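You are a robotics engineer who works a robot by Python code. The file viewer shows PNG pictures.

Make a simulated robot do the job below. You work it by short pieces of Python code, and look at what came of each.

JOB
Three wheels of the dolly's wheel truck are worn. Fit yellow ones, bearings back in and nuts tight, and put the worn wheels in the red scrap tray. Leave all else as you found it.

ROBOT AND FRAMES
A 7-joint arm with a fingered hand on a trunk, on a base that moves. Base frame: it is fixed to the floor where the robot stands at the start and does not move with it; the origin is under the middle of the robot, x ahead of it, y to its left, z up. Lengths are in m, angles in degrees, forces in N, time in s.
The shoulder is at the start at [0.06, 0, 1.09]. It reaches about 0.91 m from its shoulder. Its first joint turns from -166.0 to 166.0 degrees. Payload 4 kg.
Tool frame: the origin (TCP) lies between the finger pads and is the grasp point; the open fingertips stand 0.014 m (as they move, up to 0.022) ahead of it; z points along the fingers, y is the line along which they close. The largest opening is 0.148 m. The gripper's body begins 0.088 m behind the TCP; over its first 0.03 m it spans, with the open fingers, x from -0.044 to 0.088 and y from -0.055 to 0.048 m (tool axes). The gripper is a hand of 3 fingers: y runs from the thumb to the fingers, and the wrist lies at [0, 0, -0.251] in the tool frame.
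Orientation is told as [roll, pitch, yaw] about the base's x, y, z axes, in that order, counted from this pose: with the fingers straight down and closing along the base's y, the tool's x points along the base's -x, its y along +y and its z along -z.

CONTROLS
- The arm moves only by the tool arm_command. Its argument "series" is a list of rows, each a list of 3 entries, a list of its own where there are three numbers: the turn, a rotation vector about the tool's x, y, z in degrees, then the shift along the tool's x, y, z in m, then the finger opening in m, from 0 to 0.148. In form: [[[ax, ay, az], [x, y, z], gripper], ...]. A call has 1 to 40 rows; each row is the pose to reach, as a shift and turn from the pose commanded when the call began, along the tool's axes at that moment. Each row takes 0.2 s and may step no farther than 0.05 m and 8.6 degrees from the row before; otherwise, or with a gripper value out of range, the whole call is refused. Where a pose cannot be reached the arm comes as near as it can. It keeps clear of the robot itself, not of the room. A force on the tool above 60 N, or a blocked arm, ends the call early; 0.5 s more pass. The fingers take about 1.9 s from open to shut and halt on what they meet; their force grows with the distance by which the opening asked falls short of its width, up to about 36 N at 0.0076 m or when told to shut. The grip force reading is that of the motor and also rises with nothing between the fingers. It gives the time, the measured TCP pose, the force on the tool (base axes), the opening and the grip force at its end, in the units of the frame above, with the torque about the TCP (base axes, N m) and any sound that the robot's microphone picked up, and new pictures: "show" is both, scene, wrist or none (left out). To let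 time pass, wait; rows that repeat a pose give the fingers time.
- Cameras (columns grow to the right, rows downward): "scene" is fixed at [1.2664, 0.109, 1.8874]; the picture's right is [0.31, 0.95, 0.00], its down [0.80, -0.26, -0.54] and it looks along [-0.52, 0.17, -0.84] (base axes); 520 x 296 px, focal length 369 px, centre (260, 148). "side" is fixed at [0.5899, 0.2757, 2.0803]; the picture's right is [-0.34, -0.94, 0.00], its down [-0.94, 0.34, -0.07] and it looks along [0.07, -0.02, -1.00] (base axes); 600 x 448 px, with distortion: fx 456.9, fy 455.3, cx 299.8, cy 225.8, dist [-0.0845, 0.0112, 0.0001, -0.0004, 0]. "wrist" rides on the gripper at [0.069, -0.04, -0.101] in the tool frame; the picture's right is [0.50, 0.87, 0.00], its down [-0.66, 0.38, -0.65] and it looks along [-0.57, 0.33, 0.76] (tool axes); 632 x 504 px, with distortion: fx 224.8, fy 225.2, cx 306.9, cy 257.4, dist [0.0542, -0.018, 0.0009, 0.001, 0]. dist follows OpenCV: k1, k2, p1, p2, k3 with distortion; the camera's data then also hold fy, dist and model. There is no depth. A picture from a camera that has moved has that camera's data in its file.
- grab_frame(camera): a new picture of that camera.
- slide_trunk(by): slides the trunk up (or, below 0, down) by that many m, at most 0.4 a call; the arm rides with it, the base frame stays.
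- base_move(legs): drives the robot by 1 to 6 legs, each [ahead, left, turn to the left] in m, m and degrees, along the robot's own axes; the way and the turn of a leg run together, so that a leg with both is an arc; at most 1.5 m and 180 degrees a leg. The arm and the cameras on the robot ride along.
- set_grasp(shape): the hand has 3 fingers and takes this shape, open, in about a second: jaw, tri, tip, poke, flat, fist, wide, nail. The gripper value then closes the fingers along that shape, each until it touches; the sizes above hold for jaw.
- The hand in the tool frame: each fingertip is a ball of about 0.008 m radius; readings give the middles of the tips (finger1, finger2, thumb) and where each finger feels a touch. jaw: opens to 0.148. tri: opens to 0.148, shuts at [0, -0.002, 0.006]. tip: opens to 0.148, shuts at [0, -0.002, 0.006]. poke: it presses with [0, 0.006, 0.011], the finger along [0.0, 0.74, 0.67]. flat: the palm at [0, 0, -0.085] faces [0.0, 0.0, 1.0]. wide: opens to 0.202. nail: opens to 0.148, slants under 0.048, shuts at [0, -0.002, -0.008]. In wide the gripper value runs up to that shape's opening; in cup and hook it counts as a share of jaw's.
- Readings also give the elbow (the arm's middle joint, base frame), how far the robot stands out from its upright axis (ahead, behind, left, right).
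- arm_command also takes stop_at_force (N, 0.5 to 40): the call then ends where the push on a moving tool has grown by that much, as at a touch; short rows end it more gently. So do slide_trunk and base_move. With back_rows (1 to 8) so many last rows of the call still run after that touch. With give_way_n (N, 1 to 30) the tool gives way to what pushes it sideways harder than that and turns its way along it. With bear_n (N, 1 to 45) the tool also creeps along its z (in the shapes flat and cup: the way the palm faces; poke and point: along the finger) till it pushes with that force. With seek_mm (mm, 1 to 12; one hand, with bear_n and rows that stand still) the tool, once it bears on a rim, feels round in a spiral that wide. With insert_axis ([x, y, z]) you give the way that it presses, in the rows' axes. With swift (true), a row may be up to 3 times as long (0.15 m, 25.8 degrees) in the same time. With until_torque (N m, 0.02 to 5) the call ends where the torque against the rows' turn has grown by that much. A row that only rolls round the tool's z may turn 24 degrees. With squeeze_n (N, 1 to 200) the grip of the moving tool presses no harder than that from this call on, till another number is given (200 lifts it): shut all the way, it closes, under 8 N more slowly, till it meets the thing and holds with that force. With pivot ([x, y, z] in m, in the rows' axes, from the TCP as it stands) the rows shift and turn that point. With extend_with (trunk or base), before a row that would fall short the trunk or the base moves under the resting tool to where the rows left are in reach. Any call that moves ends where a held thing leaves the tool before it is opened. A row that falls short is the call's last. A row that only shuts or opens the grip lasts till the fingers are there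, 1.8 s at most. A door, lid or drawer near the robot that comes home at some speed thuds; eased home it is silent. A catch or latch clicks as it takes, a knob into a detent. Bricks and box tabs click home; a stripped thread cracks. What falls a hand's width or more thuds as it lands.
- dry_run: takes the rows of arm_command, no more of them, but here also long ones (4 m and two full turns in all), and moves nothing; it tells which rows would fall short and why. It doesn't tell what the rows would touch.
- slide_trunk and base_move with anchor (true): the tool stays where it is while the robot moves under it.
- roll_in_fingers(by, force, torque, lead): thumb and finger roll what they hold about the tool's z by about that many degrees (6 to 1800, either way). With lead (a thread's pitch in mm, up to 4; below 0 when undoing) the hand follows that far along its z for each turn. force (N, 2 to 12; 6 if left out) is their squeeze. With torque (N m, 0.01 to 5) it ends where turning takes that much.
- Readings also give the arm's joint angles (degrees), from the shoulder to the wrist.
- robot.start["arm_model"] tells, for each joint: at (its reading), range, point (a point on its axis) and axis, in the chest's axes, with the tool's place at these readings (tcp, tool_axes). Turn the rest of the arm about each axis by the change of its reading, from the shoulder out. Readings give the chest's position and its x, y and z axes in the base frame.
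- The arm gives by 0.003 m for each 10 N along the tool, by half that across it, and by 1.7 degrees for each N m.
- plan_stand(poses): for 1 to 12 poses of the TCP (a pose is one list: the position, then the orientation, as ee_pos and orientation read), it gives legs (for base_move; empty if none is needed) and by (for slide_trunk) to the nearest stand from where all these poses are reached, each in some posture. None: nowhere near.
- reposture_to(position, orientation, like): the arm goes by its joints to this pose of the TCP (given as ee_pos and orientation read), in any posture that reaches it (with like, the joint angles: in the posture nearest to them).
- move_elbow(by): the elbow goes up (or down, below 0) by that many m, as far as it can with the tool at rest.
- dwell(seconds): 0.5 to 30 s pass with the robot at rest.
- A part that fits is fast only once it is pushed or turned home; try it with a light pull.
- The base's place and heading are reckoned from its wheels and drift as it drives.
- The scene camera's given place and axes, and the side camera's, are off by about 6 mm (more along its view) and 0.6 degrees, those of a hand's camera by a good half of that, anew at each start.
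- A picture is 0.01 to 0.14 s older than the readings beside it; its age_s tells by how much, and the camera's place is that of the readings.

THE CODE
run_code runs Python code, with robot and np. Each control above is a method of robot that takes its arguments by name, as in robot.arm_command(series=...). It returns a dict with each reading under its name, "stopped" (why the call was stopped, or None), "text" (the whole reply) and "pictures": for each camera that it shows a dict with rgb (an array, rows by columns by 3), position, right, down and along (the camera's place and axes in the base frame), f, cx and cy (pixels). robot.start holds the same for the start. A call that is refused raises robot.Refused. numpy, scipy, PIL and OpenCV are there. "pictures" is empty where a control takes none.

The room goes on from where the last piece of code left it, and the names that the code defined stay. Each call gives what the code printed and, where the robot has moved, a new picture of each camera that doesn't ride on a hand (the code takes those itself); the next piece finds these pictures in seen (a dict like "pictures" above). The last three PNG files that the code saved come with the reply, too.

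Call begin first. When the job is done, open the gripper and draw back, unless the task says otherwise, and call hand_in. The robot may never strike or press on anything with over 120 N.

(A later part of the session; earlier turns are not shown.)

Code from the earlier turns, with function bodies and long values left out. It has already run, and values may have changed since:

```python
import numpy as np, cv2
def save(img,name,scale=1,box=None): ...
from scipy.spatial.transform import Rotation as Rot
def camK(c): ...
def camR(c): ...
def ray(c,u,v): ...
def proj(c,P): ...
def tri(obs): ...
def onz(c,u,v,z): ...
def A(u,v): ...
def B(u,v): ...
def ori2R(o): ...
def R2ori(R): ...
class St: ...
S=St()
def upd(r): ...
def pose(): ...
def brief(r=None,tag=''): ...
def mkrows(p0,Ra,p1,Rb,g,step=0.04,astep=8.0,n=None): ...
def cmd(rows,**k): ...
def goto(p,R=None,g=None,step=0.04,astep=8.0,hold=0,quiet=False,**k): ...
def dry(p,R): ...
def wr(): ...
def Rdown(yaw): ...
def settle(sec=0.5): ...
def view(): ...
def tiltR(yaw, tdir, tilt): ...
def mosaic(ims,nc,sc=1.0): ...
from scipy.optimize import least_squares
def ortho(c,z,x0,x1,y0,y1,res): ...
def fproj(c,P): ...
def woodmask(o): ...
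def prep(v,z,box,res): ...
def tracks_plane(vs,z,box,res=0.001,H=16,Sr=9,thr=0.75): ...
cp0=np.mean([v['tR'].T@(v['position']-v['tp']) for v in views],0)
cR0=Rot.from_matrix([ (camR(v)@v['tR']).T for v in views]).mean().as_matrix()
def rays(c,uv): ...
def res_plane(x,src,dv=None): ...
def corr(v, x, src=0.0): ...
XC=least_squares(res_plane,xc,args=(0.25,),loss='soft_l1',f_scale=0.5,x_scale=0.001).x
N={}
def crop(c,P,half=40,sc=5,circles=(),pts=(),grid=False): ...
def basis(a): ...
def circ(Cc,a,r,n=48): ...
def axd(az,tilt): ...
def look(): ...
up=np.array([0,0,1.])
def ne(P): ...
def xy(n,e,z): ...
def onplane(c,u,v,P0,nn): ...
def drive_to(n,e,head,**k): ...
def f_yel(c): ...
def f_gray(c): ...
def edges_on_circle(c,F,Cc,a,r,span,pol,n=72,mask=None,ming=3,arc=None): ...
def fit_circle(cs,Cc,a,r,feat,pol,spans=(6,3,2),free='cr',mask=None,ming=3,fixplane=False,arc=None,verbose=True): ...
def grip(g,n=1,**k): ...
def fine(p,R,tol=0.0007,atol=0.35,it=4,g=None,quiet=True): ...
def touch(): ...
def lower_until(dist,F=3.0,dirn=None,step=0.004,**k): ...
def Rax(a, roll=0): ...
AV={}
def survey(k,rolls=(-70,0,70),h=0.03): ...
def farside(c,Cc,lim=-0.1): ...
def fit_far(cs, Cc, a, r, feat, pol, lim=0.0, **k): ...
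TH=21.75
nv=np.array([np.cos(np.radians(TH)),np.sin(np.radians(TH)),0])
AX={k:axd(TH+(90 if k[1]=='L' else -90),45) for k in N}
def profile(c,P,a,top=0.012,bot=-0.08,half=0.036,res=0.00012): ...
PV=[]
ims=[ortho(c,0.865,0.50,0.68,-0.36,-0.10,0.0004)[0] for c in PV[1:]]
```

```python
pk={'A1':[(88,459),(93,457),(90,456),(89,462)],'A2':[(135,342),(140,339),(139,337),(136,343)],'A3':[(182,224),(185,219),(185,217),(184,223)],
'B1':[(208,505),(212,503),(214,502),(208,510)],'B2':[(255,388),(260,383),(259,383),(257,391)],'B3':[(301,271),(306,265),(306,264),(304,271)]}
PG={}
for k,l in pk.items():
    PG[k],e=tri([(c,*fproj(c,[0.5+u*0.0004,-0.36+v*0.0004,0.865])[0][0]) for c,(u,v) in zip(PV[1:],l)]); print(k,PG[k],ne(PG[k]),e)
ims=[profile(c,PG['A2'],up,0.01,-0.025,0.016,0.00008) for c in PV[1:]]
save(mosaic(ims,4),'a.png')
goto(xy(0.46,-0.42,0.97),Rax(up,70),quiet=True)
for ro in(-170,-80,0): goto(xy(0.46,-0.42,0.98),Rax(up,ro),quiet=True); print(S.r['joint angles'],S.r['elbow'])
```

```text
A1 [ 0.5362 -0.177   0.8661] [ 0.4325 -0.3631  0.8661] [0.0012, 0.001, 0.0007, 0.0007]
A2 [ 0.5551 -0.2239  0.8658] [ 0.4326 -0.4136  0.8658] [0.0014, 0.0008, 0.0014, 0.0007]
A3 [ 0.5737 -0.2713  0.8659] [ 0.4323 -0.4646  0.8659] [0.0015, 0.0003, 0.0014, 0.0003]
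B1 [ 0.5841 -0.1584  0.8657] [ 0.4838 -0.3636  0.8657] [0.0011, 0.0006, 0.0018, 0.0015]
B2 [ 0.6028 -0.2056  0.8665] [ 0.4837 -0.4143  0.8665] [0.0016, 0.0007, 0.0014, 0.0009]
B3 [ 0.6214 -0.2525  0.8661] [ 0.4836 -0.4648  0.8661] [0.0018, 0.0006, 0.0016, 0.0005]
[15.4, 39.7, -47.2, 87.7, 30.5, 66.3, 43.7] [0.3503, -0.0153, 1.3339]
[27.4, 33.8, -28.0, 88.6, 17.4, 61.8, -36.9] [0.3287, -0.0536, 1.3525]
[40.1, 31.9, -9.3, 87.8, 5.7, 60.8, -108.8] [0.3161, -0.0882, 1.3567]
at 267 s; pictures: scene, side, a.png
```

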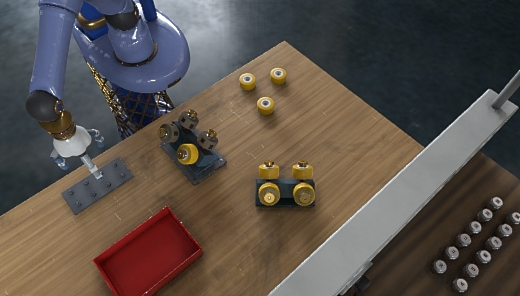

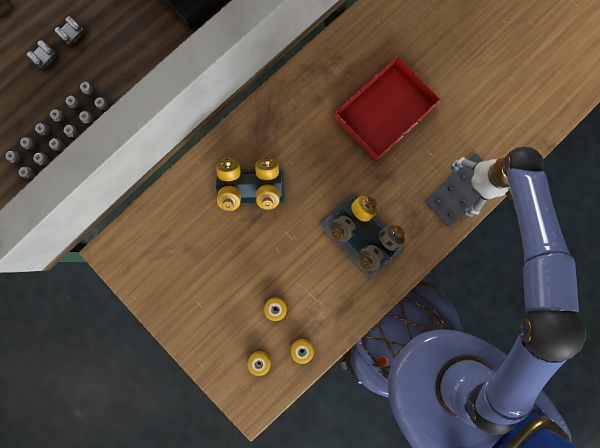

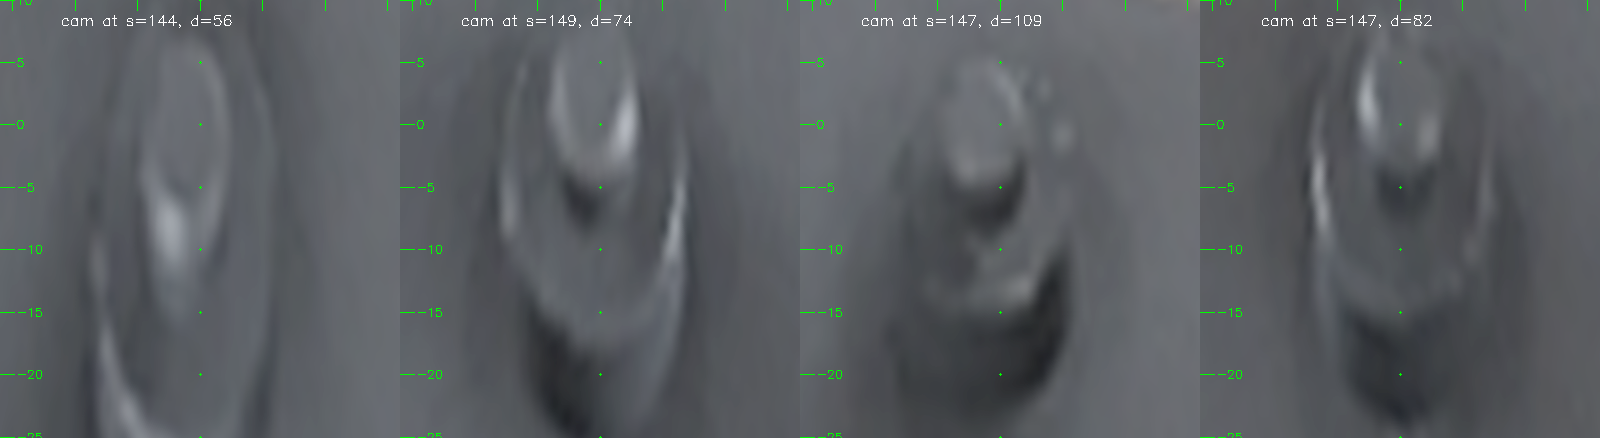

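```python
import io,contextlib
def quiet(f,*a,**k):
    with contextlib.redirect_stdout(io.StringIO()): return f(*a,**k)
def raw(c):
    # undo the correction: rebuild from the TCP reading and the corrected pose
    return c
def recorr(c,dx):
    d=dict(c);Rc=camR(c).T; d['position']=np.array(c['position'])+Rc@dx[:3];R=Rc@Rot.from_rotvec(dx[3:6]).as_matrix();d['right'],d['down'],d['along']=R.T;return d
pts=[]
for k,l in pk.items(): pts.append([(c,*fproj(c,[0.5+u*0.0004,-0.36+v*0.0004,0.865])[0][0]) for c,(u,v) in zip(PV[1:],l)])
w_=[0.45]*6
for k in AV:
    l=[]
    for c in AV[k]:
        Cc,_,_=quiet(fit_far,[c],N[k],AX[k],0.01495,f_yel,-1,lim=0.2,free='c',fixplane=True); l.append((c,*fproj(c,Cc)[0][0]))
    pts.append(l);w_.append(1.0)
def res_pts(dx):
    out=[]
    for l,w in zip(pts,w_):
        ob_=[(recorr(c,dx),u,v) for c,u,v in l];P,_=tri(ob_)
        for c,u,v in ob_:
            o_,r_=ray(c,u,v);d=P-o_;d=d-r_*(d@r_);out+=list(camR(c)[:2]@d*1000*w)
    return np.array(out)
def res_all(x):
    return np.r_[res_pts(x[:6]),0.25*res_plane(np.r_[XC[:6]+x[:6],XC[6]+x[6]],0.25)]
print(np.sqrt(np.mean(res_pts(np.zeros(6))**2)))
o=least_squares(res_all,np.zeros(7),x_scale=0.001,loss='soft_l1',f_scale=0.7); print(o.x,np.sqrt(np.mean(res_pts(o.x[:6])**2)))
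print(res_pts(np.zeros(6)).reshape(-1,2)[-12:].T); print(res_pts(o.x[:6]).reshape(-1,2)[-12:].T)
```

```text
0.4071826964741929
[-0.0008  0.     -0.0001  0.0001  0.0016  0.0006  0.    ] 0.2957267722541786
[[-0.4678 -0.5356 -0.33   -0.5842 -0.3785 -1.0632  0.0479 -1.3474 -0.3549
  -0.4122 -0.3664 -0.3291]
 [ 0.0316 -0.2392  0.0056  0.227  -0.3926  0.0444  0.4402 -0.0184  0.4969
  -0.0141 -0.5738  0.1149]]
[[-0.0945  0.0334  0.0402 -0.0202  0.0013 -0.4968  0.4316 -0.773   0.0125
   0.1514  0.0004  0.2351]
 [ 0.1117 -0.0989 -0.086   0.074  -0.4855 -0.111   0.5194  0.1161  0.4055
  -0.1686 -0.4942  0.2536]]
at 267 s; pictures: none, as the robot has not moved
```

```python
dx=o.x[:6].copy(); XC[:6]+=dx
for k in AV:
    AV[k]=[recorr(c,dx) for c in AV[k]]; N[k],_,_=fit_far(AV[k],N[k],AX[k],0.015,f_yel,-1,lim=0.2); print(ne(N[k]))
for (k,l),ob_ in zip(pk.items(),pts):
    PG[k],e=tri([(recorr(c,dx),u,v) for c,u,v in ob_]); print(k,ne(PG[k]),e)
PV=[recorr(c,dx) for c in PV]
N['FR']=N['NR']+N['FL']-N['NL']
def tool(P): p,R=pose(); return R.T@(np.array(P)-p)
def axc(k):
    # TCP in axle coordinates: (n-off, sideways-off, s) in mm
    p,R=pose();d=p-N[k];b=np.cross(AX[k],nv); return np.round(np.array([d@nv,d@b,d@AX[k]])*1000,1),round(float(np.degrees(np.arccos(min(1,-R[:,2]@AX[k])))),2)
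def ft():
    r=S.r;p,R=pose();F=np.array(r.get('mean force',r['contact_force']));return np.round(R.T@F,1),np.round(R.T@np.array(r['moment']),3)
k='NR';a=AX[k];R=Rax(a,-30)
upd(robot.set_grasp(shape='tip')); grip(0.05)
goto(N[k]+a*0.05,R,quiet=True)
goto(N[k]+a*0.02,R,step=0.015,quiet=True);settle();fine(N[k]+a*0.02,R)
goto(N[k]+a*0.0025,R,step=0.006,stop_at_force=4,quiet=True);settle();fine(N[k]+a*0.0025,R,tol=0.0005)
c=look();print(axc(k),ft(),touch())
def nutfit(c,P,a,free='c',fix=True):
    return quiet(fit_far,[c],P,a,0.01495,f_yel,-1,lim=0.2,free=free,fixplane=fix,spans=(5,3,2))[0]
print(tool(nutfit(c,N[k],a)))
save(crop(c,N[k],110,4,[(N[k],a,0.015)]),'a.png')
```

```text
far-arc [0.5057 0.1051 0.9731] axis [-0.262   0.6568  0.7071] r 0.0148 n [40, 41, 41, 41] med px 0.16
[ 0.5086 -0.0898  0.9731]
far-arc [0.5983 0.1423 0.9727] axis [-0.262   0.6568  0.7071] r 0.0149 n [40, 40, 40, 41] med px 0.44
[ 0.6084 -0.0895  0.9727]
far-arc [ 0.5493 -0.0049  0.9722] axis [ 0.262  -0.6568  0.7071] r 0.0150 n [41, 41, 40, 41] med px 0.23
[ 0.5084 -0.2081  0.9722]
A1 [ 0.4325 -0.3631  0.8661] [0.0011, 0.0006, 0.0003, 0.0008]
A2 [ 0.4326 -0.4137  0.8658] [0.0011, 0.0005, 0.0009, 0.0007]
A3 [ 0.4322 -0.4647  0.8659] [0.0011, 0.0005, 0.0009, 0.0007]
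B1 [ 0.4838 -0.3636  0.8657] [0.0009, 0.0005, 0.0014, 0.0014]
B2 [ 0.4836 -0.4144  0.8665] [0.0013, 0.0008, 0.0009, 0.001]
B3 [ 0.4835 -0.4649  0.8661] [0.0015, 0.0007, 0.0011, 0.0008]
(array([0.1, 1.9, 2. ]), 0.08) (array([ 0.1, -0.1, -0.1]), array([0.017, 0.003, 0.002])) {'fingertips': [[0.0287, 0.0169, 0.0059], [-0.0276, 0.0162, 0.0058], [-0.0006, -0.0323, 0.0063]]}
[-0.0011 -0.0001  0.002 ]
at 284 s; pictures: scene, side, a.png
```

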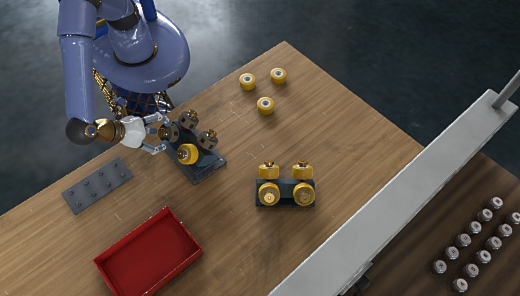

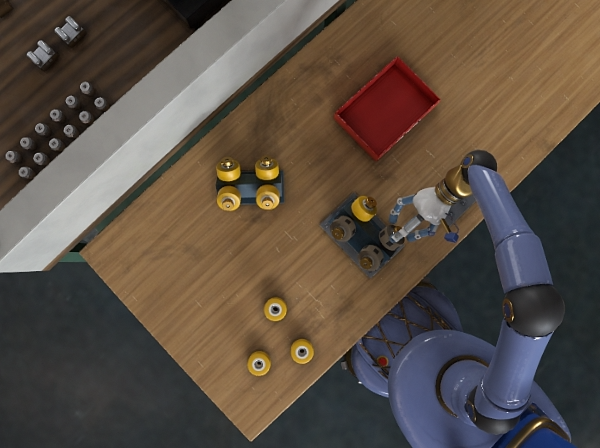

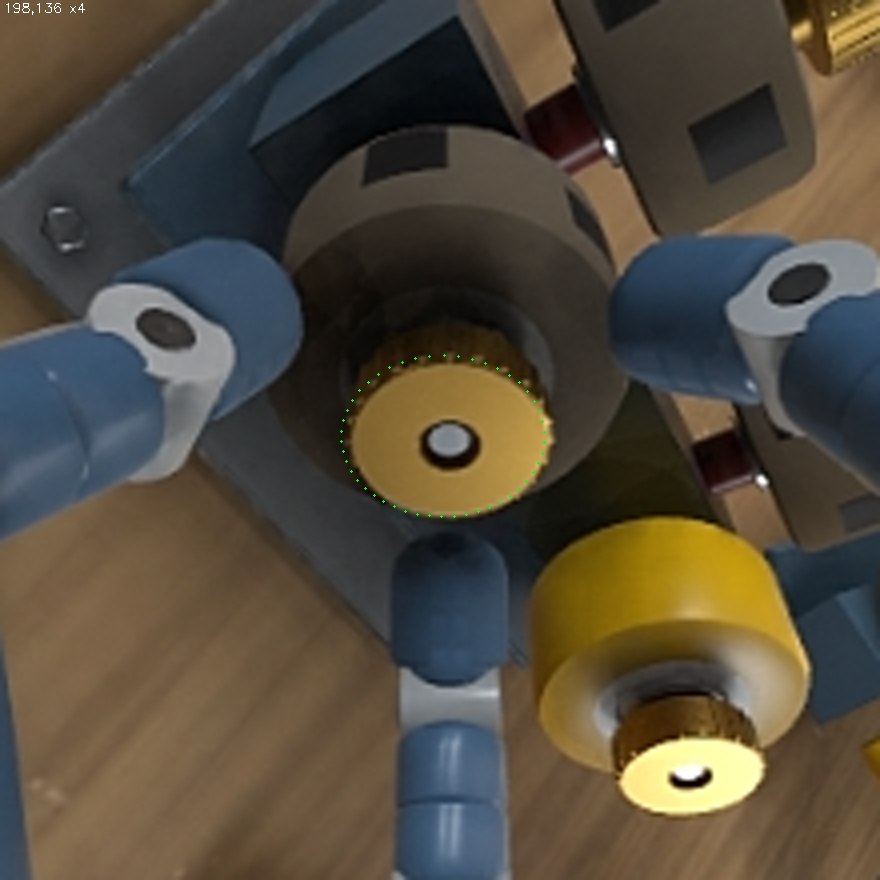

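```python
def toolcam(c):
    d=dict(c); d['position']=cp0+cR0@XC[:3]; Rm=cR0@Rot.from_rotvec(XC[3:6]).as_matrix(); d['right'],d['down'],d['along']=Rm.T; return d
ZZ=np.array([0,0,-1.])
def rel(d=(0,0,0),rv=(0,0,0),g=None,n=None,step=0.005,hold=0,**k):
    g=S.g if g is None else g; d=np.array(d,float);rv=np.array(rv,float)
    if n is None: n=max(1,int(np.ceil(max(np.linalg.norm(d)/step,np.linalg.norm(rv)/8))))
    rows=[[(rv*i/n).tolist(),(d*i/n).tolist(),float(g)] for i in range(1,n+1)]
    return cmd(rows+[rows[-1]]*hold,**k)
def nut_in_tool(z,fix=True,c=None):
    c=toolcam(c or wr()); return nutfit(c,[0,0,z],ZZ,fix=fix)
q=nut_in_tool(0.002);print(q,nut_in_tool(0.002,False))
rel([q[0],q[1],0]);settle();print(nut_in_tool(0.002),nut_in_tool(0.002,False),axc(k))
grip(0.0,squeeze_n=20);grip(0.0,3);brief();print(ft())
log=[]
for i in range(6):
    r=rel(rv=[0,0,-4],hold=2); log.append(ft()); print(i,ft(),r['width'],r['stopped'],r.get('touch'))
    if abs(ft()[1][2])>0.6: break
c=look(); save(crop(c,N[k],110,4,[(N[k],a,0.015)]),'a.png'); print(S.r['text'])
```

```text
[-0.0011 -0.0001  0.002 ] [-0.002   0.0004  0.003 ]
[ 0.0008 -0.      0.002 ] [-0.0008  0.001   0.004 ] (array([1.2, 0.4, 2.7]), 0.08)
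 t 288.5 p [0.5509, -0.0058, 0.974] o [26.3, 37.9, -29.2] F [-3.7, 0.0, -0.4] M [-0.08, 0.01, 0.04] w 0.024 gf 20.2 stop: None
    {'mean force': [-2.72, 0.25, -0.15], 'touch': [[0.0128, 0.008, 0.0051], [-0.0119, 0.0067, 0.0056], [-0.0005, -0.0147, 0.0058]], "joints allow a turn about the tool's z of": [270.0, -160.0]}
(array([ 1.9, -1.7,  1. ]), array([ 0.084, -0.034, -0.001]))
0 (array([ 2.4, -2.5,  1.1]), array([ 0.057, -0.008,  0.086])) 0.0241 None [[0.0123, 0.0085, 0.0048], [-0.0125, 0.0066, 0.0055], [0.0, -0.0144, 0.0068]]
1 (array([ 3.2, -2.1,  0.8]), array([ 0.063, -0.03 ,  0.202])) 0.024 None [[0.0117, 0.0087, 0.0046], [-0.0132, 0.0054, 0.0047], [0.0, -0.014, 0.0055]]
2 (array([ 2.6, -1.5,  0.8]), array([ 0.049, -0.013,  0.24 ])) 0.0244 None [[0.0122, 0.0089, 0.0049], [-0.0132, 0.0062, 0.0047], [-0.0011, -0.0141, 0.0064]]
3 (array([ 0.9, -1.8, -0.1]), array([0.018, 0.062, 0.199])) 0.024 None [[0.0132, 0.0091, 0.0047], [-0.0116, 0.0061, 0.0057], [0.0007, -0.0142, 0.0057]]
4 (array([ 0.1, -0.9, -0.5]), array([ 0.032, -0.044,  0.285])) 0.0244 None [[0.0142, 0.0063, 0.0051], [-0.0083, 0.009, 0.0037], [0.001, -0.0145, 0.0062]]
5 (array([-2.3,  1.6, -0.1]), array([ 0.026, -0.013,  0.316])) 0.0248 None [[0.0138, 0.0065, 0.0055], [-0.0096, 0.0089, 0.0058], [0.0006, -0.0137, 0.0057]]
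time_s: 294.1
ee_pos: [0.5511, -0.0057, 0.9752]
orientation: [38.9, 24.7, -5.8]
contact_force: [2.9, 1.8, -0.7]
mean force: [2.74, 1.08, -0.51]
moment: [-0.05, 0.13, -0.18]
width: 0.0248
grasp_force: 19.8
shape: tip
fingertips: [[0.0181, 0.0093, 0.0047], [-0.0148, 0.0104, 0.0046], [-0.0006, -0.0193, 0.0062]]
touch: [[0.0147, 0.0074, 0.0049], [-0.0099, 0.0084, 0.0045], [-0.0004, -0.0152, 0.0059]]
joint angles: [41.8, 40.0, 2.1, 88.2, 33.0, 83.9, -104.5]
elbow: [0.3472, -0.0981, 1.3221]
trunk travel left (down, up): [-0.525, 0.065]
robot x, y, heading: [0.0616, -0.0506, 24.2]
stands out: [0.526, 0.351, 0.337, 0.401]
chest position: [0.0613, -0.0499, 1.0882]
chest axes: [[0.9133, 0.4072, -0.0005], [-0.4072, 0.9133, 0.0], [0.0005, 0.0002, 1.0]]
at 294 s; pictures: scene, side, a.png
```

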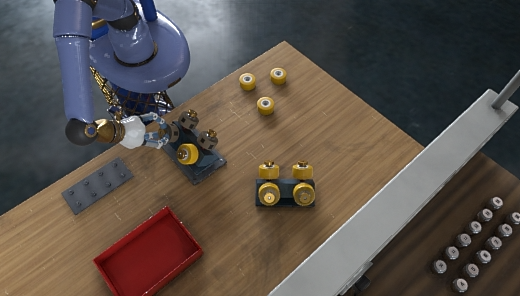

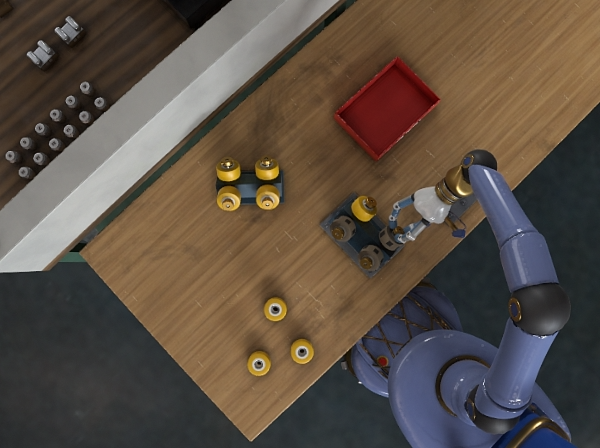

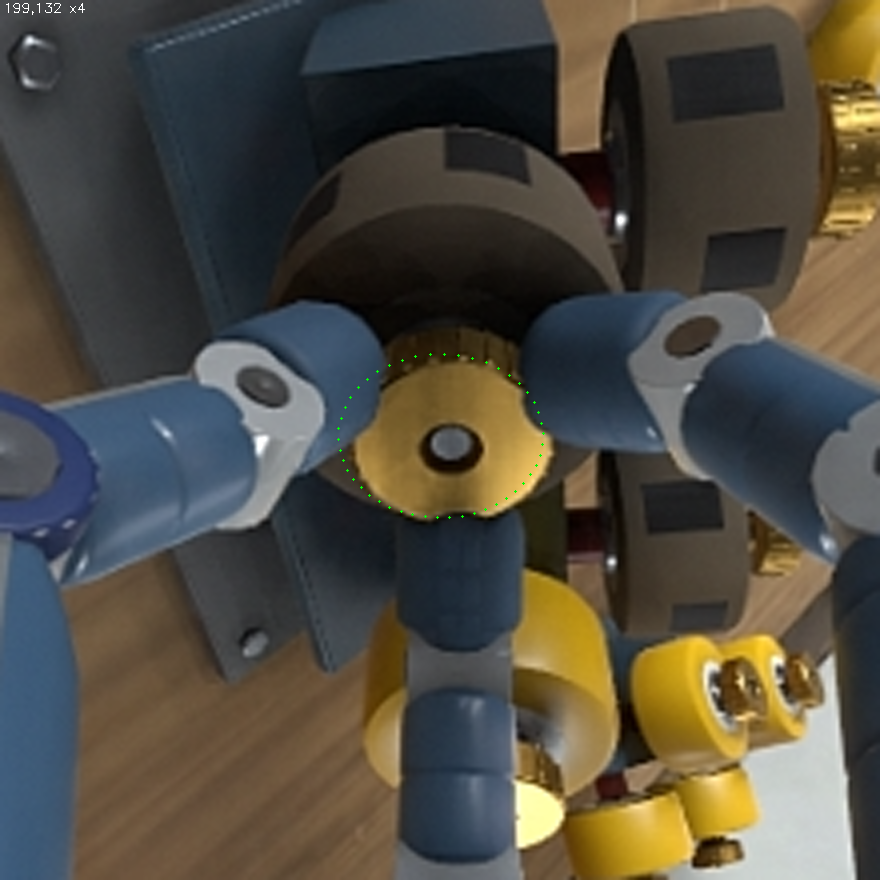

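```python
ims=[]
for i in range(10):
    r=rel(rv=[0,0,-4],hold=2); print(i,ft(),r['width'],r['stopped'],r.get('touch'),r['fingertips'])
    if i%3==0: ims.append(crop(toolcam(wr()),[0,0,0.003],60,5))
    if abs(ft()[1][2])>0.7: break
save(mosaic(ims,2),'a.png')
```

```text
0 (array([-2.2,  1.4,  0.3]), array([ 0.018, -0.083,  0.307])) 0.0248 None [[0.0132, 0.0068, 0.0049], [-0.0107, 0.0074, 0.005], [-0.0003, -0.0153, 0.0068]] [[0.017, 0.0106, 0.0054], [-0.0162, 0.0089, 0.0048], [-0.0004, -0.0206, 0.0064]]
1 (array([-1.9, -6.4, -1.5]), array([ 0.065,  0.062, -0.07 ])) 0.0212 None [[0.0089, -0.0083, 0.0031], [-0.013, 0.0074, 0.0047], [0.0017, -0.0111, 0.0036]] [[0.0107, -0.0109, -0.0028], [-0.0169, 0.0088, 0.0052], [-0.0001, -0.0148, 0.0041]]
2 (array([  3.2, -17.3,  -6. ]), array([ 0.145, -0.072,  0.007])) 0.0154 None [None, [-0.0064, -0.0081, 0.0036], None] [[0.0092, -0.0068, -0.0009], [-0.0089, -0.0077, -0.0029], [-0.0006, -0.0117, 0.0043]]
3 (array([  3.8, -16. , -11.2]), array([0.114, 0.005, 0.001])) 0.0051 stopped in row 3: the held thing left the tool; the commanded pose is now the measured one None [[0.0078, -0.0063, 0.0034], [-0.0069, -0.0076, 0.0016], [-0.0001, -0.0136, 0.0056]]
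4 (array([  4.7, -10.1,  -8.4]), array([0.176, 0.04 , 0.002])) 0.0 None None [[0.0078, -0.0046, 0.0046], [-0.0046, -0.0057, 0.0025], [-0.0005, -0.013, 0.0078]]
5 (array([  7.6, -11.9,  -7.9]), array([0.167, 0.129, 0.006])) 0.0 None None [[0.0078, -0.0046, 0.0046], [-0.0046, -0.0057, 0.0025], [-0.0005, -0.013, 0.0078]]
6 (array([ 7.2, -9. , -7.3]), array([0.145, 0.083, 0.003])) 0.0 None None [[0.0078, -0.0046, 0.0046], [-0.0035, -0.0045, 0.0029], [0.0001, -0.0124, 0.0081]]
7 (array([ 7.8, -6.6, -9.1]), array([ 0.123,  0.153, -0.024])) 0.0 None None [[0.0078, -0.0046, 0.0046], [-0.0035, -0.0045, 0.0029], [0.0001, -0.0124, 0.0081]]
8 (array([ 8.3, -7. , -8.1]), array([ 0.112,  0.14 , -0.002])) 0.0 None None [[0.0078, -0.0046, 0.0046], [-0.0035, -0.0045, 0.0029], [0.0001, -0.0124, 0.0081]]
9 (array([ 9. , -5.9, -9.3]), array([0.072, 0.123, 0.018])) 0.0 None None [[0.0073, -0.0049, 0.0054], [-0.0035, -0.0045, 0.0029], [0.0001, -0.0124, 0.0081]]
at 303 s; pictures: scene, side, a.png
```

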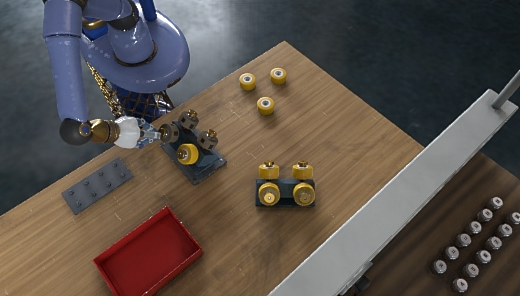

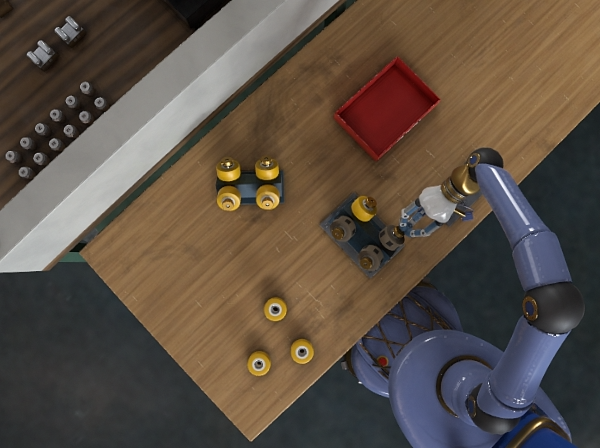

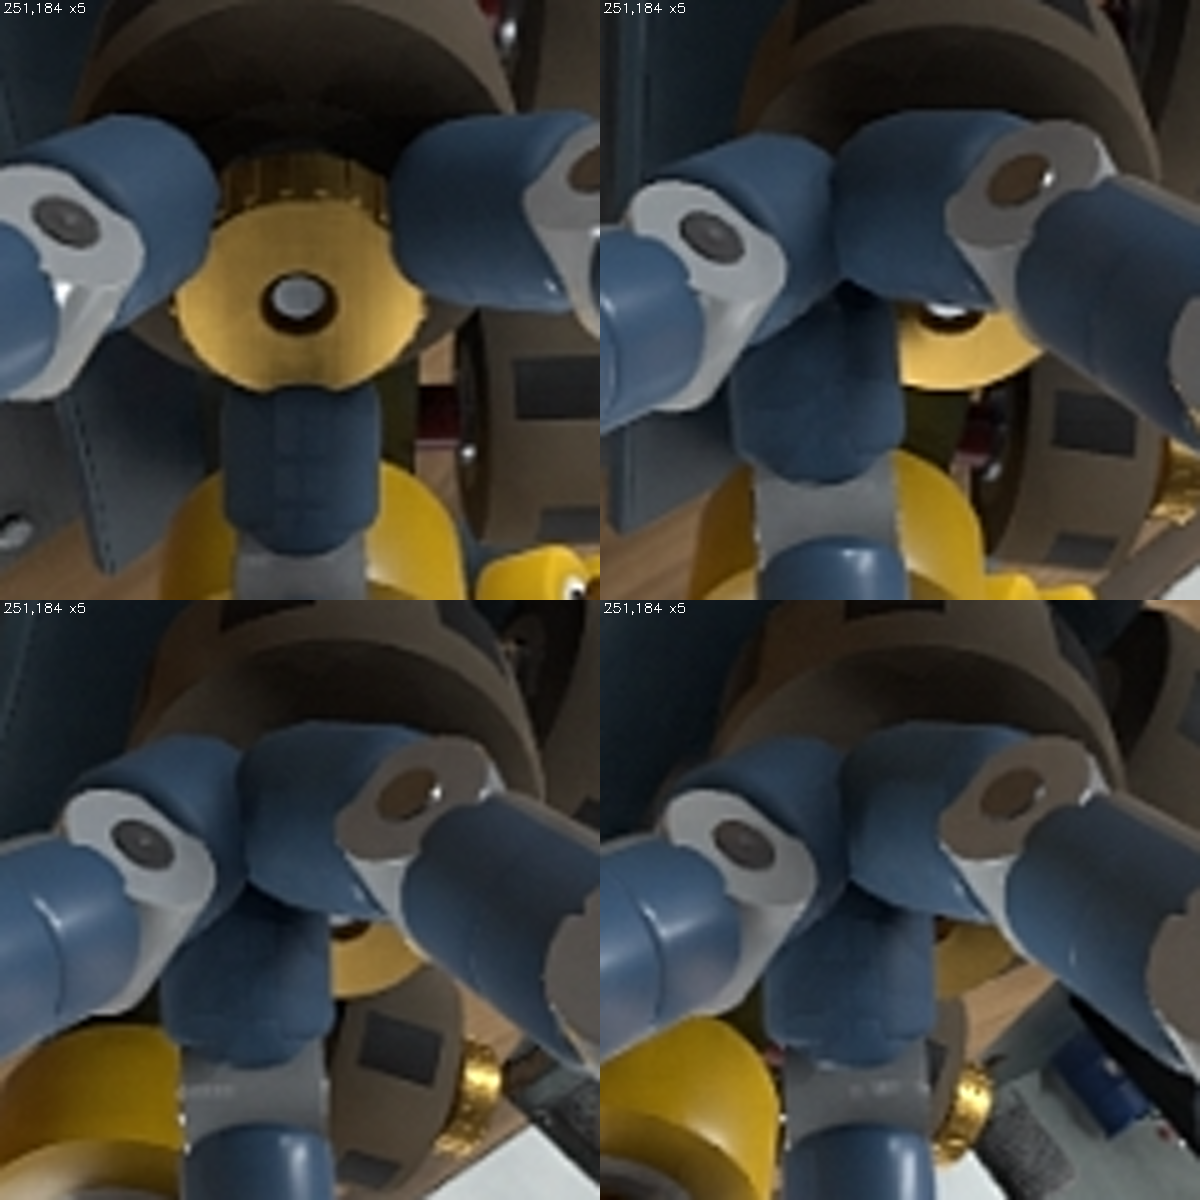

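```python
rel([0,0,-0.006],g=0.0); grip(0.05); 
R=Rax(a,-30)
goto(N[k]+a*0.015,R,quiet=True);settle()
def center_on_nut(k,s_tcp,it=2,sn=0.0):
    # sn: how far the nut has come out
    for i in range(it):
        zz=axc(k)[0][2]/1000-sn
        c=wr();q1=nut_in_tool(zz,c=c);q2=nut_in_tool(zz,False,c=c);q=(q1+q2)/2
        print('nut in tool',q1*1000,q2*1000)
        rel([q[0],q[1],q[2]-s_tcp],step=0.004,stop_at_force=5);settle()
    zz=axc(k)[0][2]/1000-sn;c=wr();print('now',nut_in_tool(zz,c=c)*1000,nut_in_tool(zz,False,c=c)*1000,axc(k),ft())
center_on_nut(k,0.001)
c=look(); save(crop(c,N[k],110,4,[(N[k],a,0.015)]),'a.png')
```

```text
nut in tool [-0.7885 -3.6951 16.4   ] [-1.7565 -3.1411 17.7469]
nut in tool [ 0.3804 -0.1741 -0.5   ] [-0.9108  0.6194  1.0575]
now [0.7549 0.1564 1.2   ] [-0.2121  0.7884  2.4036] (array([ 0.9, -0.4,  1.2]), 0.16) (array([-0.1,  0.1, -0.5]), array([-0.025, -0.016, -0.015]))
at 313 s; pictures: scene, side, a.png
```

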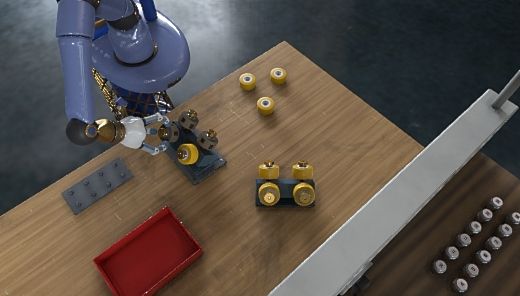

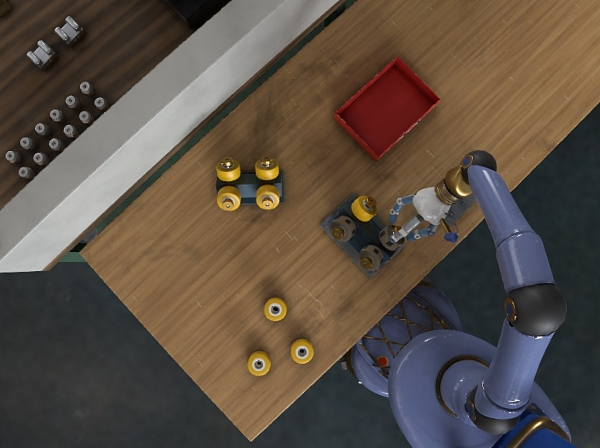

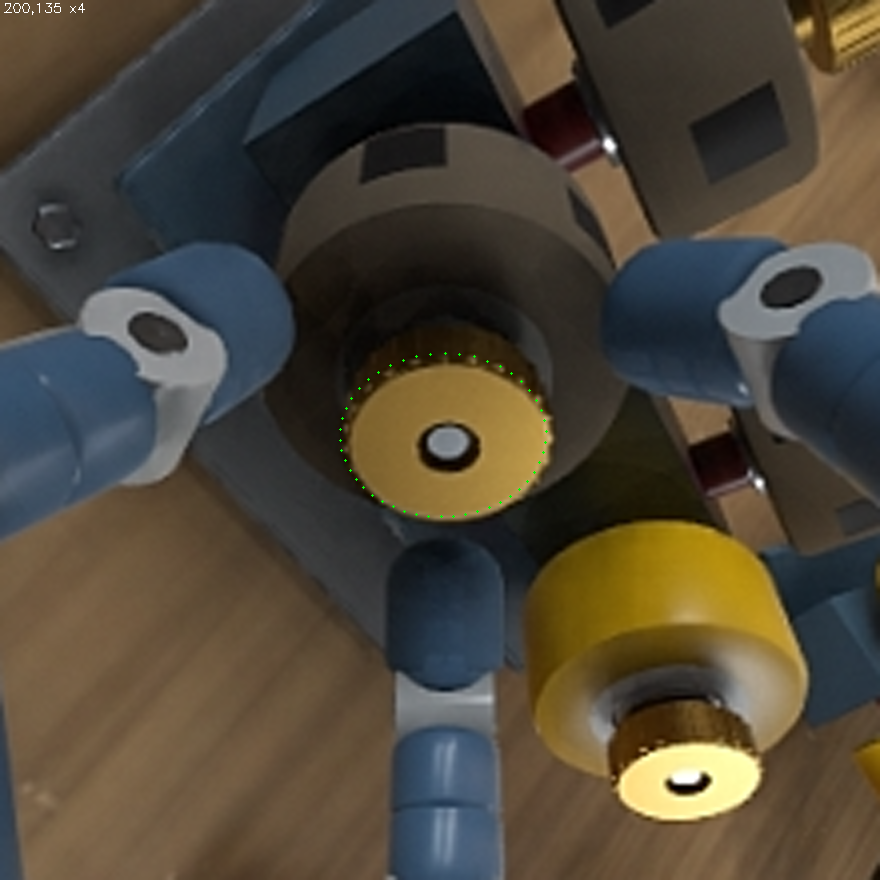

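```python
def nutfit(c,P,a,free='c',fix=True):
    return quiet(fit_far,[c],P,a,0.0148,f_yel,-1,lim=0.2,free=free,fixplane=fix,spans=(5,3,2))[0]
rel([0.0004,0.0003,0.0007]);grip(0.038,squeeze_n=200)
r=upd(robot.roll_in_fingers(by=-90,force=12,lead=-1.25)); print(r['text']); print(axc(k),ft())
c=look(); save(crop(c,N[k],110,4,[(N[k],a,0.015)]),'a.png')
```

```text
time_s: 330.2
ee_pos: [0.5517, 0.0002, 0.9768]
orientation: [41.4, -19.9, 43.1]
contact_force: [-2.1, 0.7, 0.0]
mean force: [-3.63, 0.08, 0.36]
moment: [0.02, 0.02, -0.03]
width: 0.0327
grasp_force: 0.1
shape: tip
fingertips: [[0.0212, 0.0138, 0.0054], [-0.011, 0.0136, 0.0029], [0.0, -0.0234, 0.0046]]
touch: [[0.017, 0.009, 0.0044], -, -]
joint angles: [57.5, 43.2, 26.8, 87.7, 19.8, 78.9, -158.5]
elbow: [0.3385, -0.1503, 1.3143]
trunk travel left (down, up): [-0.525, 0.065]
robot x, y, heading: [0.0615, -0.0506, 24.2]
stands out: [0.518, 0.351, 0.338, 0.397]
chest position: [0.0603, -0.0486, 1.0902]
chest axes: [[0.9133, 0.4072, 0.0001], [-0.4072, 0.9133, -0.0001], [-0.0001, 0.0001, 1.0]]
fingers rolled: -90.0
strokes: 3
(array([4.1, 6. , 0.5]), 0.22) (array([2.3, 2.7, 0.8]), array([-0.016, -0.024,  0.029]))
at 331 s; pictures: scene, side, a.png
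```

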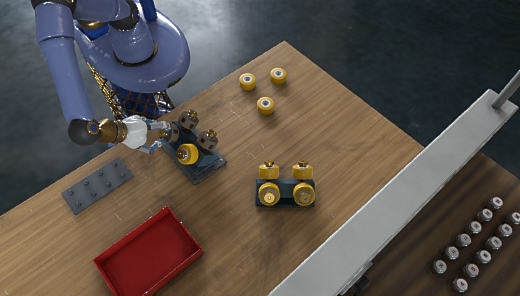

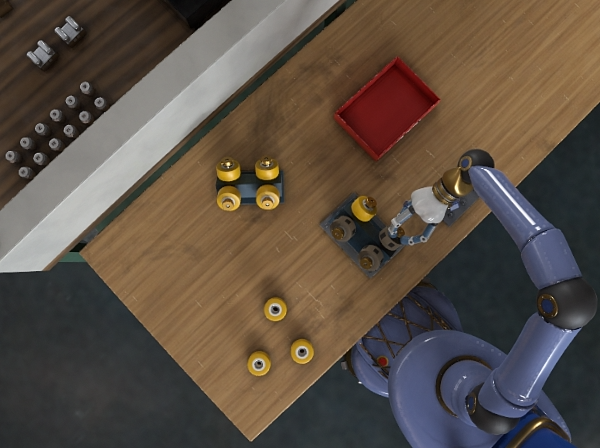

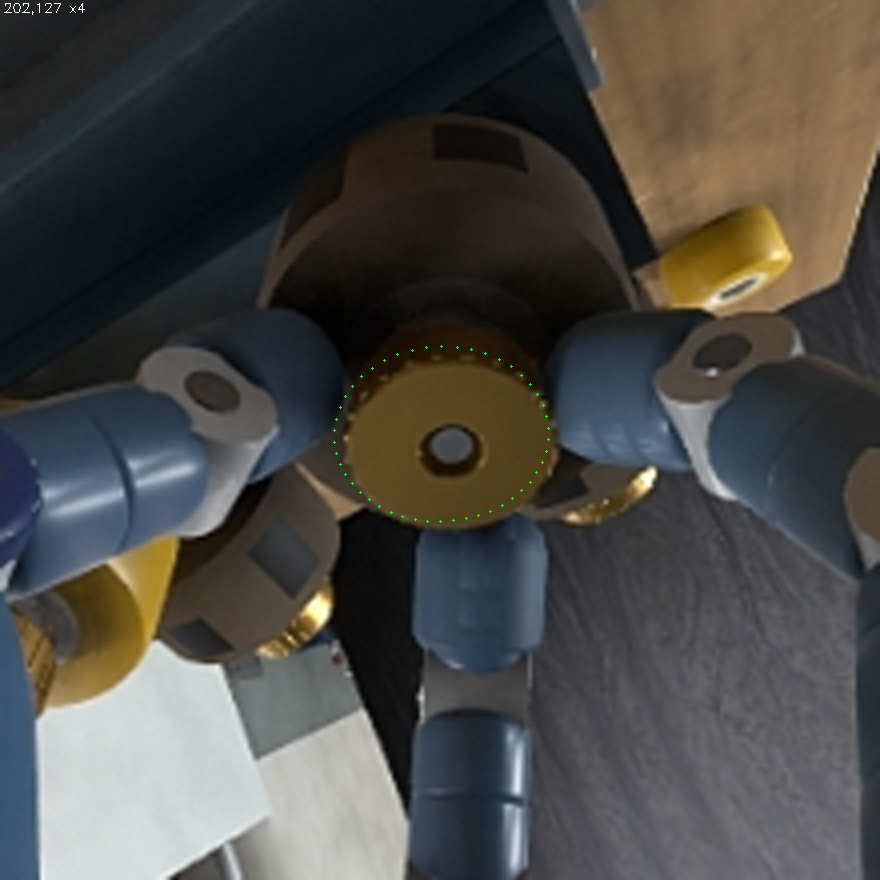

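```python
grip(0.05); R=Rax(a,-30)
goto(N[k]+a*0.008,R,quiet=True);settle()
center_on_nut(k,0.0005)
grip(0.0,squeeze_n=10);grip(0.0,3);print(ft(),S.r['width'],S.r.get('touch'))
for i in range(5):
    r=rel(rv=[0,0,-4],hold=2); print(i,ft(),r['width'],r['stopped'],r.get('touch'))
    if abs(ft()[1][2])>0.13 or r['stopped']: break
c=look(); save(crop(c,N[k],110,4,[(N[k],a,0.015)]),'a.png')
```

```text
nut in tool [0.5619 0.4066 8.    ] [0.6853 0.3301 7.8396]
nut in tool [-0.5693  0.3211 -0.2   ] [-0.4005  0.2178 -0.4022]
now [-0.408   0.4838  1.2   ] [0.3263 0.0298 0.321 ] (array([0.4, 0.5, 1.2]), 0.25) (array([-0.1, -0.1,  0. ]), array([ 0.006,  0.004, -0.007]))
(array([0.3, 0.7, 0.8]), array([ 0.018,  0.011, -0.021])) 0.0263 [[0.0127, 0.0069, 0.0057], [-0.0112, 0.0062, 0.0046], [0.0011, -0.0158, 0.0049]]
0 (array([2. , 1.1, 0.4]), array([-0.056,  0.002,  0.011])) 0.0262 None [[0.0142, 0.0077, 0.0061], [-0.0119, 0.0063, 0.0058], [0.001, -0.015, 0.0055]]
1 (array([1. , 2.4, 2. ]), array([-0.034,  0.028,  0.047])) 0.0269 None [[0.0132, 0.0082, 0.0055], [-0.0119, 0.006, 0.0057], [0.0011, -0.0149, 0.005]]
2 (array([-0.6,  2.5,  1.7]), array([-0.029, -0.014,  0.026])) 0.0269 None [[0.0135, 0.0079, 0.0059], [-0.0116, 0.0066, 0.0049], [0.0012, -0.0139, 0.0045]]
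3 (array([-0.7,  2.8,  1.7]), array([-0.022,  0.004,  0.002])) 0.0269 None [[0.0129, 0.0081, 0.0059], [-0.012, 0.007, 0.005], [0.0007, -0.0153, 0.0056]]
4 (array([-0. ,  1.1,  1.1]), array([0.005, 0.03 , 0.026])) 0.0257 None [[0.0135, 0.0063, 0.0065], [-0.0105, 0.0057, 0.0048], [0.0009, -0.0156, 0.0054]]
at 344 s; pictures: scene, side, a.png
```

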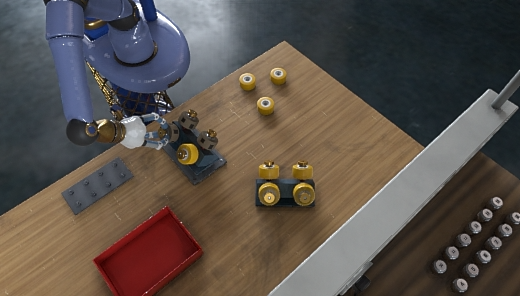

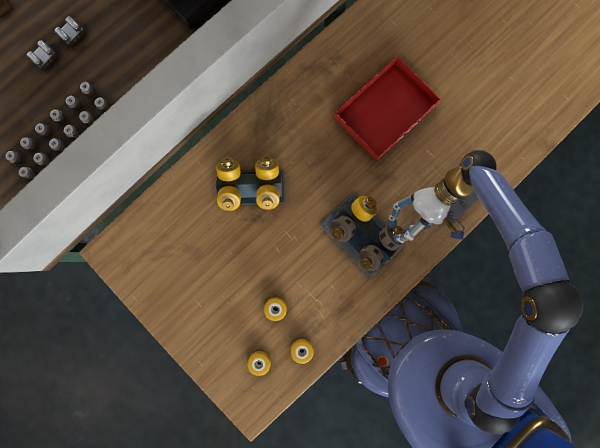

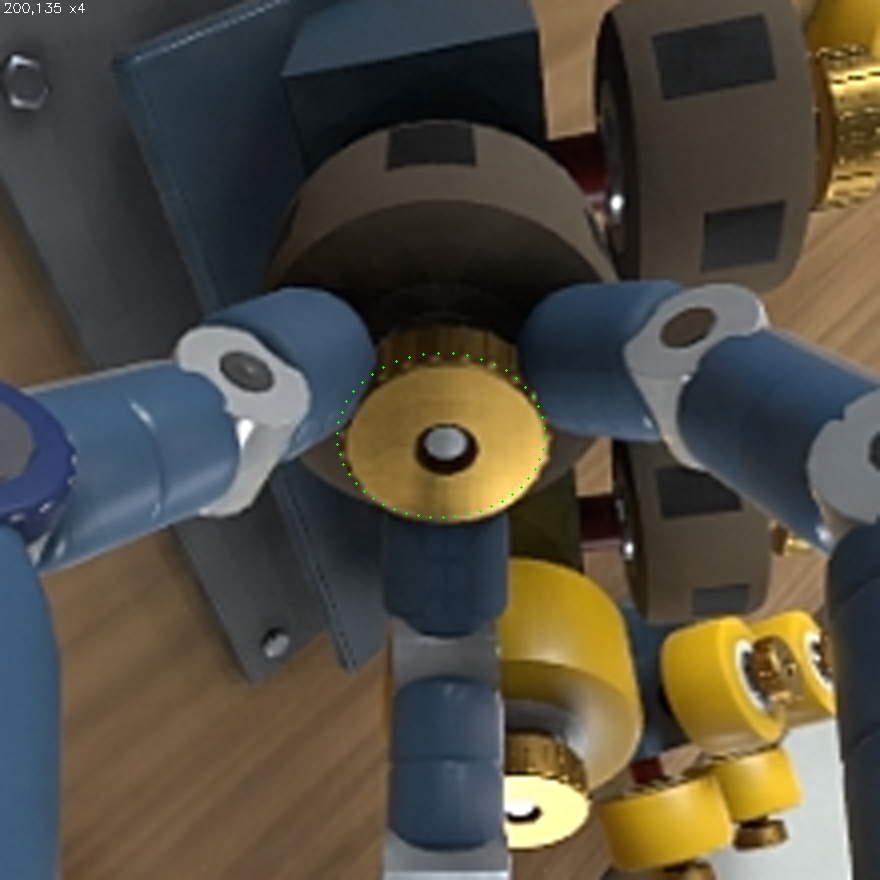

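```python
def cur_roll(a):
    p,R=pose(); return -Rot.from_matrix(Rax(a,0).T@R).as_rotvec(degrees=True)[2]
def spin(deg,g=None,**kw):
    # pure roll about the tool's z (deg>0: clockwise seen from the hand)
    n=max(1,int(np.ceil(abs(deg)/20))); g=S.g if g is None else g
    return cmd([[[0,0,deg*i/n],[0,0,0],float(g)] for i in range(1,n+1)],**kw)
def screw(deg,pitch,**kw):
    n=max(1,int(np.ceil(abs(deg)/8.3)))
    return cmd([[[0,0,deg*i/n],[0,0,pitch*deg/360*i/n],float(S.g)] for i in range(1,n+1)],**kw)
def nut_s(k,sn):
    # nut's height over its first seat, from the camera's size of it and from the axle line
    c=look(); Cc=nutfit(c,N[k]+AX[k]*sn,AX[k],fix=False)
    o_,r_=np.array(c['position']),Cc-np.array(c['position']);r_/=np.linalg.norm(r_)
    t=np.linalg.lstsq(np.c_[AX[k],-r_],o_-N[k],rcond=None)[0][0]
    return (Cc-N[k])@AX[k],t,c
def undo_stroke(k,sn,pitch,deg=240,start=-200):
    a=AX[k]; grip(0.044)
    ro=cur_roll(a); 
    if ro<start+60 and ro>start+400: pass
    d=(ro-start)%360; spin(d if d<330 else d-360)
    goto(N[k]+a*(sn+0.0005),Rax(a,start),quiet=True);settle()
    s1,s2,c=nut_s(k,sn); print('nut out by %.2f / %.2f mm'%(s1*1000,s2*1000),S.r['joint angles'])
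    quiet(center_on_nut,k,0.0005,1,sn)
    grip(0.0,squeeze_n=8);grip(0.0,2);f0=ft()
    r=screw(-deg,pitch); r2=rel(hold=2,n=1)
    print('  grip',f0,'end',ft(),r['width'],r['stopped'],r2.get('touch'),axc(k))
    return c,r
cs=[];sn=0.0005
for i in range(3):
    c,r=undo_stroke(k,sn,0.00125); sn+=0.00125*240/360; cs.append(crop(c,N[k],50,6,[(N[k],a,0.015)]))
    if r['stopped']: break
save(mosaic(cs,3),'a.png')
```

```text
nut out by 1.73 / 1.63 mm [24.1, 42.4, -23.8, 88.1, 45.6, 91.7, 79.7]
  grip (array([ 0.9, -2.9,  0.7]), array([0.022, 0.026, 0.052])) end (array([ 0.7, -0.1, -0.4]), array([ 0.011, -0.01 ,  0.017])) 0.0228 None [[0.0127, 0.0076, 0.006], [-0.0132, 0.0085, 0.0054], [-0.0002, -0.0132, 0.0061]] (array([-1.5,  0.3,  4.3]), 0.19)
nut out by 3.06 / 2.38 mm [23.5, 42.5, -25.1, 88.4, 46.1, 92.3, 79.2]
  grip (array([ 0.2,  0.1, -0.3]), array([-0.032,  0.014, -0.013])) end (array([1. , 1.5, 1.4]), array([-0.012,  0.026, -0.001])) 0.0249 None [[0.0135, 0.0056, 0.0056], [-0.0123, 0.0077, 0.005], [-0.0005, -0.0155, 0.006]] (array([0.3, 1.3, 2.9]), 0.27)
nut out by 5.09 / 4.00 mm [23.0, 42.7, -25.9, 88.4, 46.5, 92.3, 78.8]
  grip (array([ 0.5, -0.7,  0.3]), array([-0.021,  0.006, -0.002])) end (array([-1.6, -1.4, -1.1]), array([ 0.056, -0.004,  0.014])) 0.0243 None [[0.0119, 0.0071, 0.006], [-0.0118, 0.007, 0.0059], [0.0003, -0.015, 0.0065]] (array([-1. ,  1.3,  4.3]), 0.26)
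at 390 s; pictures: scene, side, a.png
```

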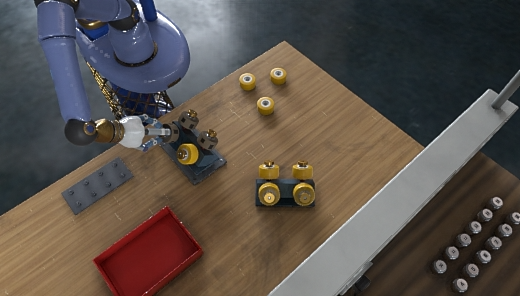

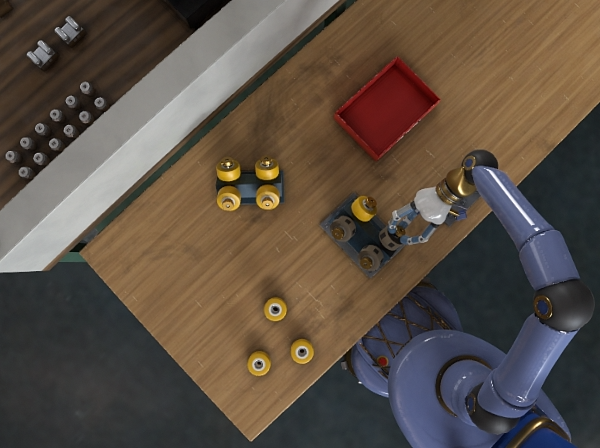

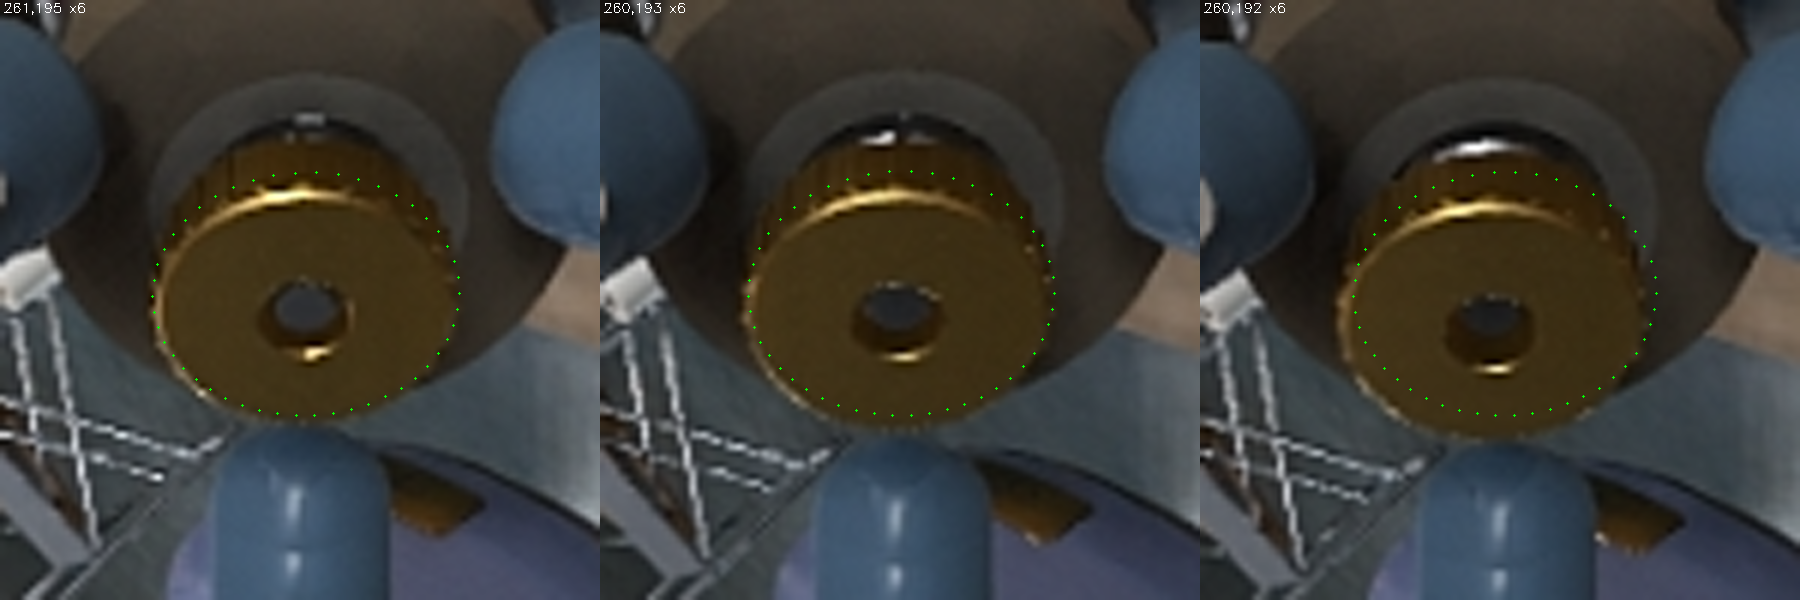

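```python
def pulltest(d=0.003):
    f0=ft()[0][2]; q0=nut_in_tool(0.0,False)
    rel([0,0,-d],step=0.001,hold=3); f1=ft()[0][2]; q1=nut_in_tool(0.0,False)
    print('  pull: F %.1f -> %.1f'%(f0,f1),'nut in tool',np.round(q0*1000,1),np.round(q1*1000,1),S.r['width'],S.r['stopped'])
    return f1-f0,f1
df,f1=pulltest(); 
if f1>1.5: rel([0,0,0.003],step=0.001)
print(ft())
save(crop(toolcam(wr()),[0,0,0.003],60,5),'a.png')
```

```text
pull: F -1.1 -> 2.5 nut in tool [-0.1 -0.6 -0.5] [-0.2 -0.9  0.9] 0.0237 None
(array([-1.1, -1. , -1. ]), array([ 0.036,  0.001, -0.005]))
at 393 s; pictures: scene, side, a.png
```

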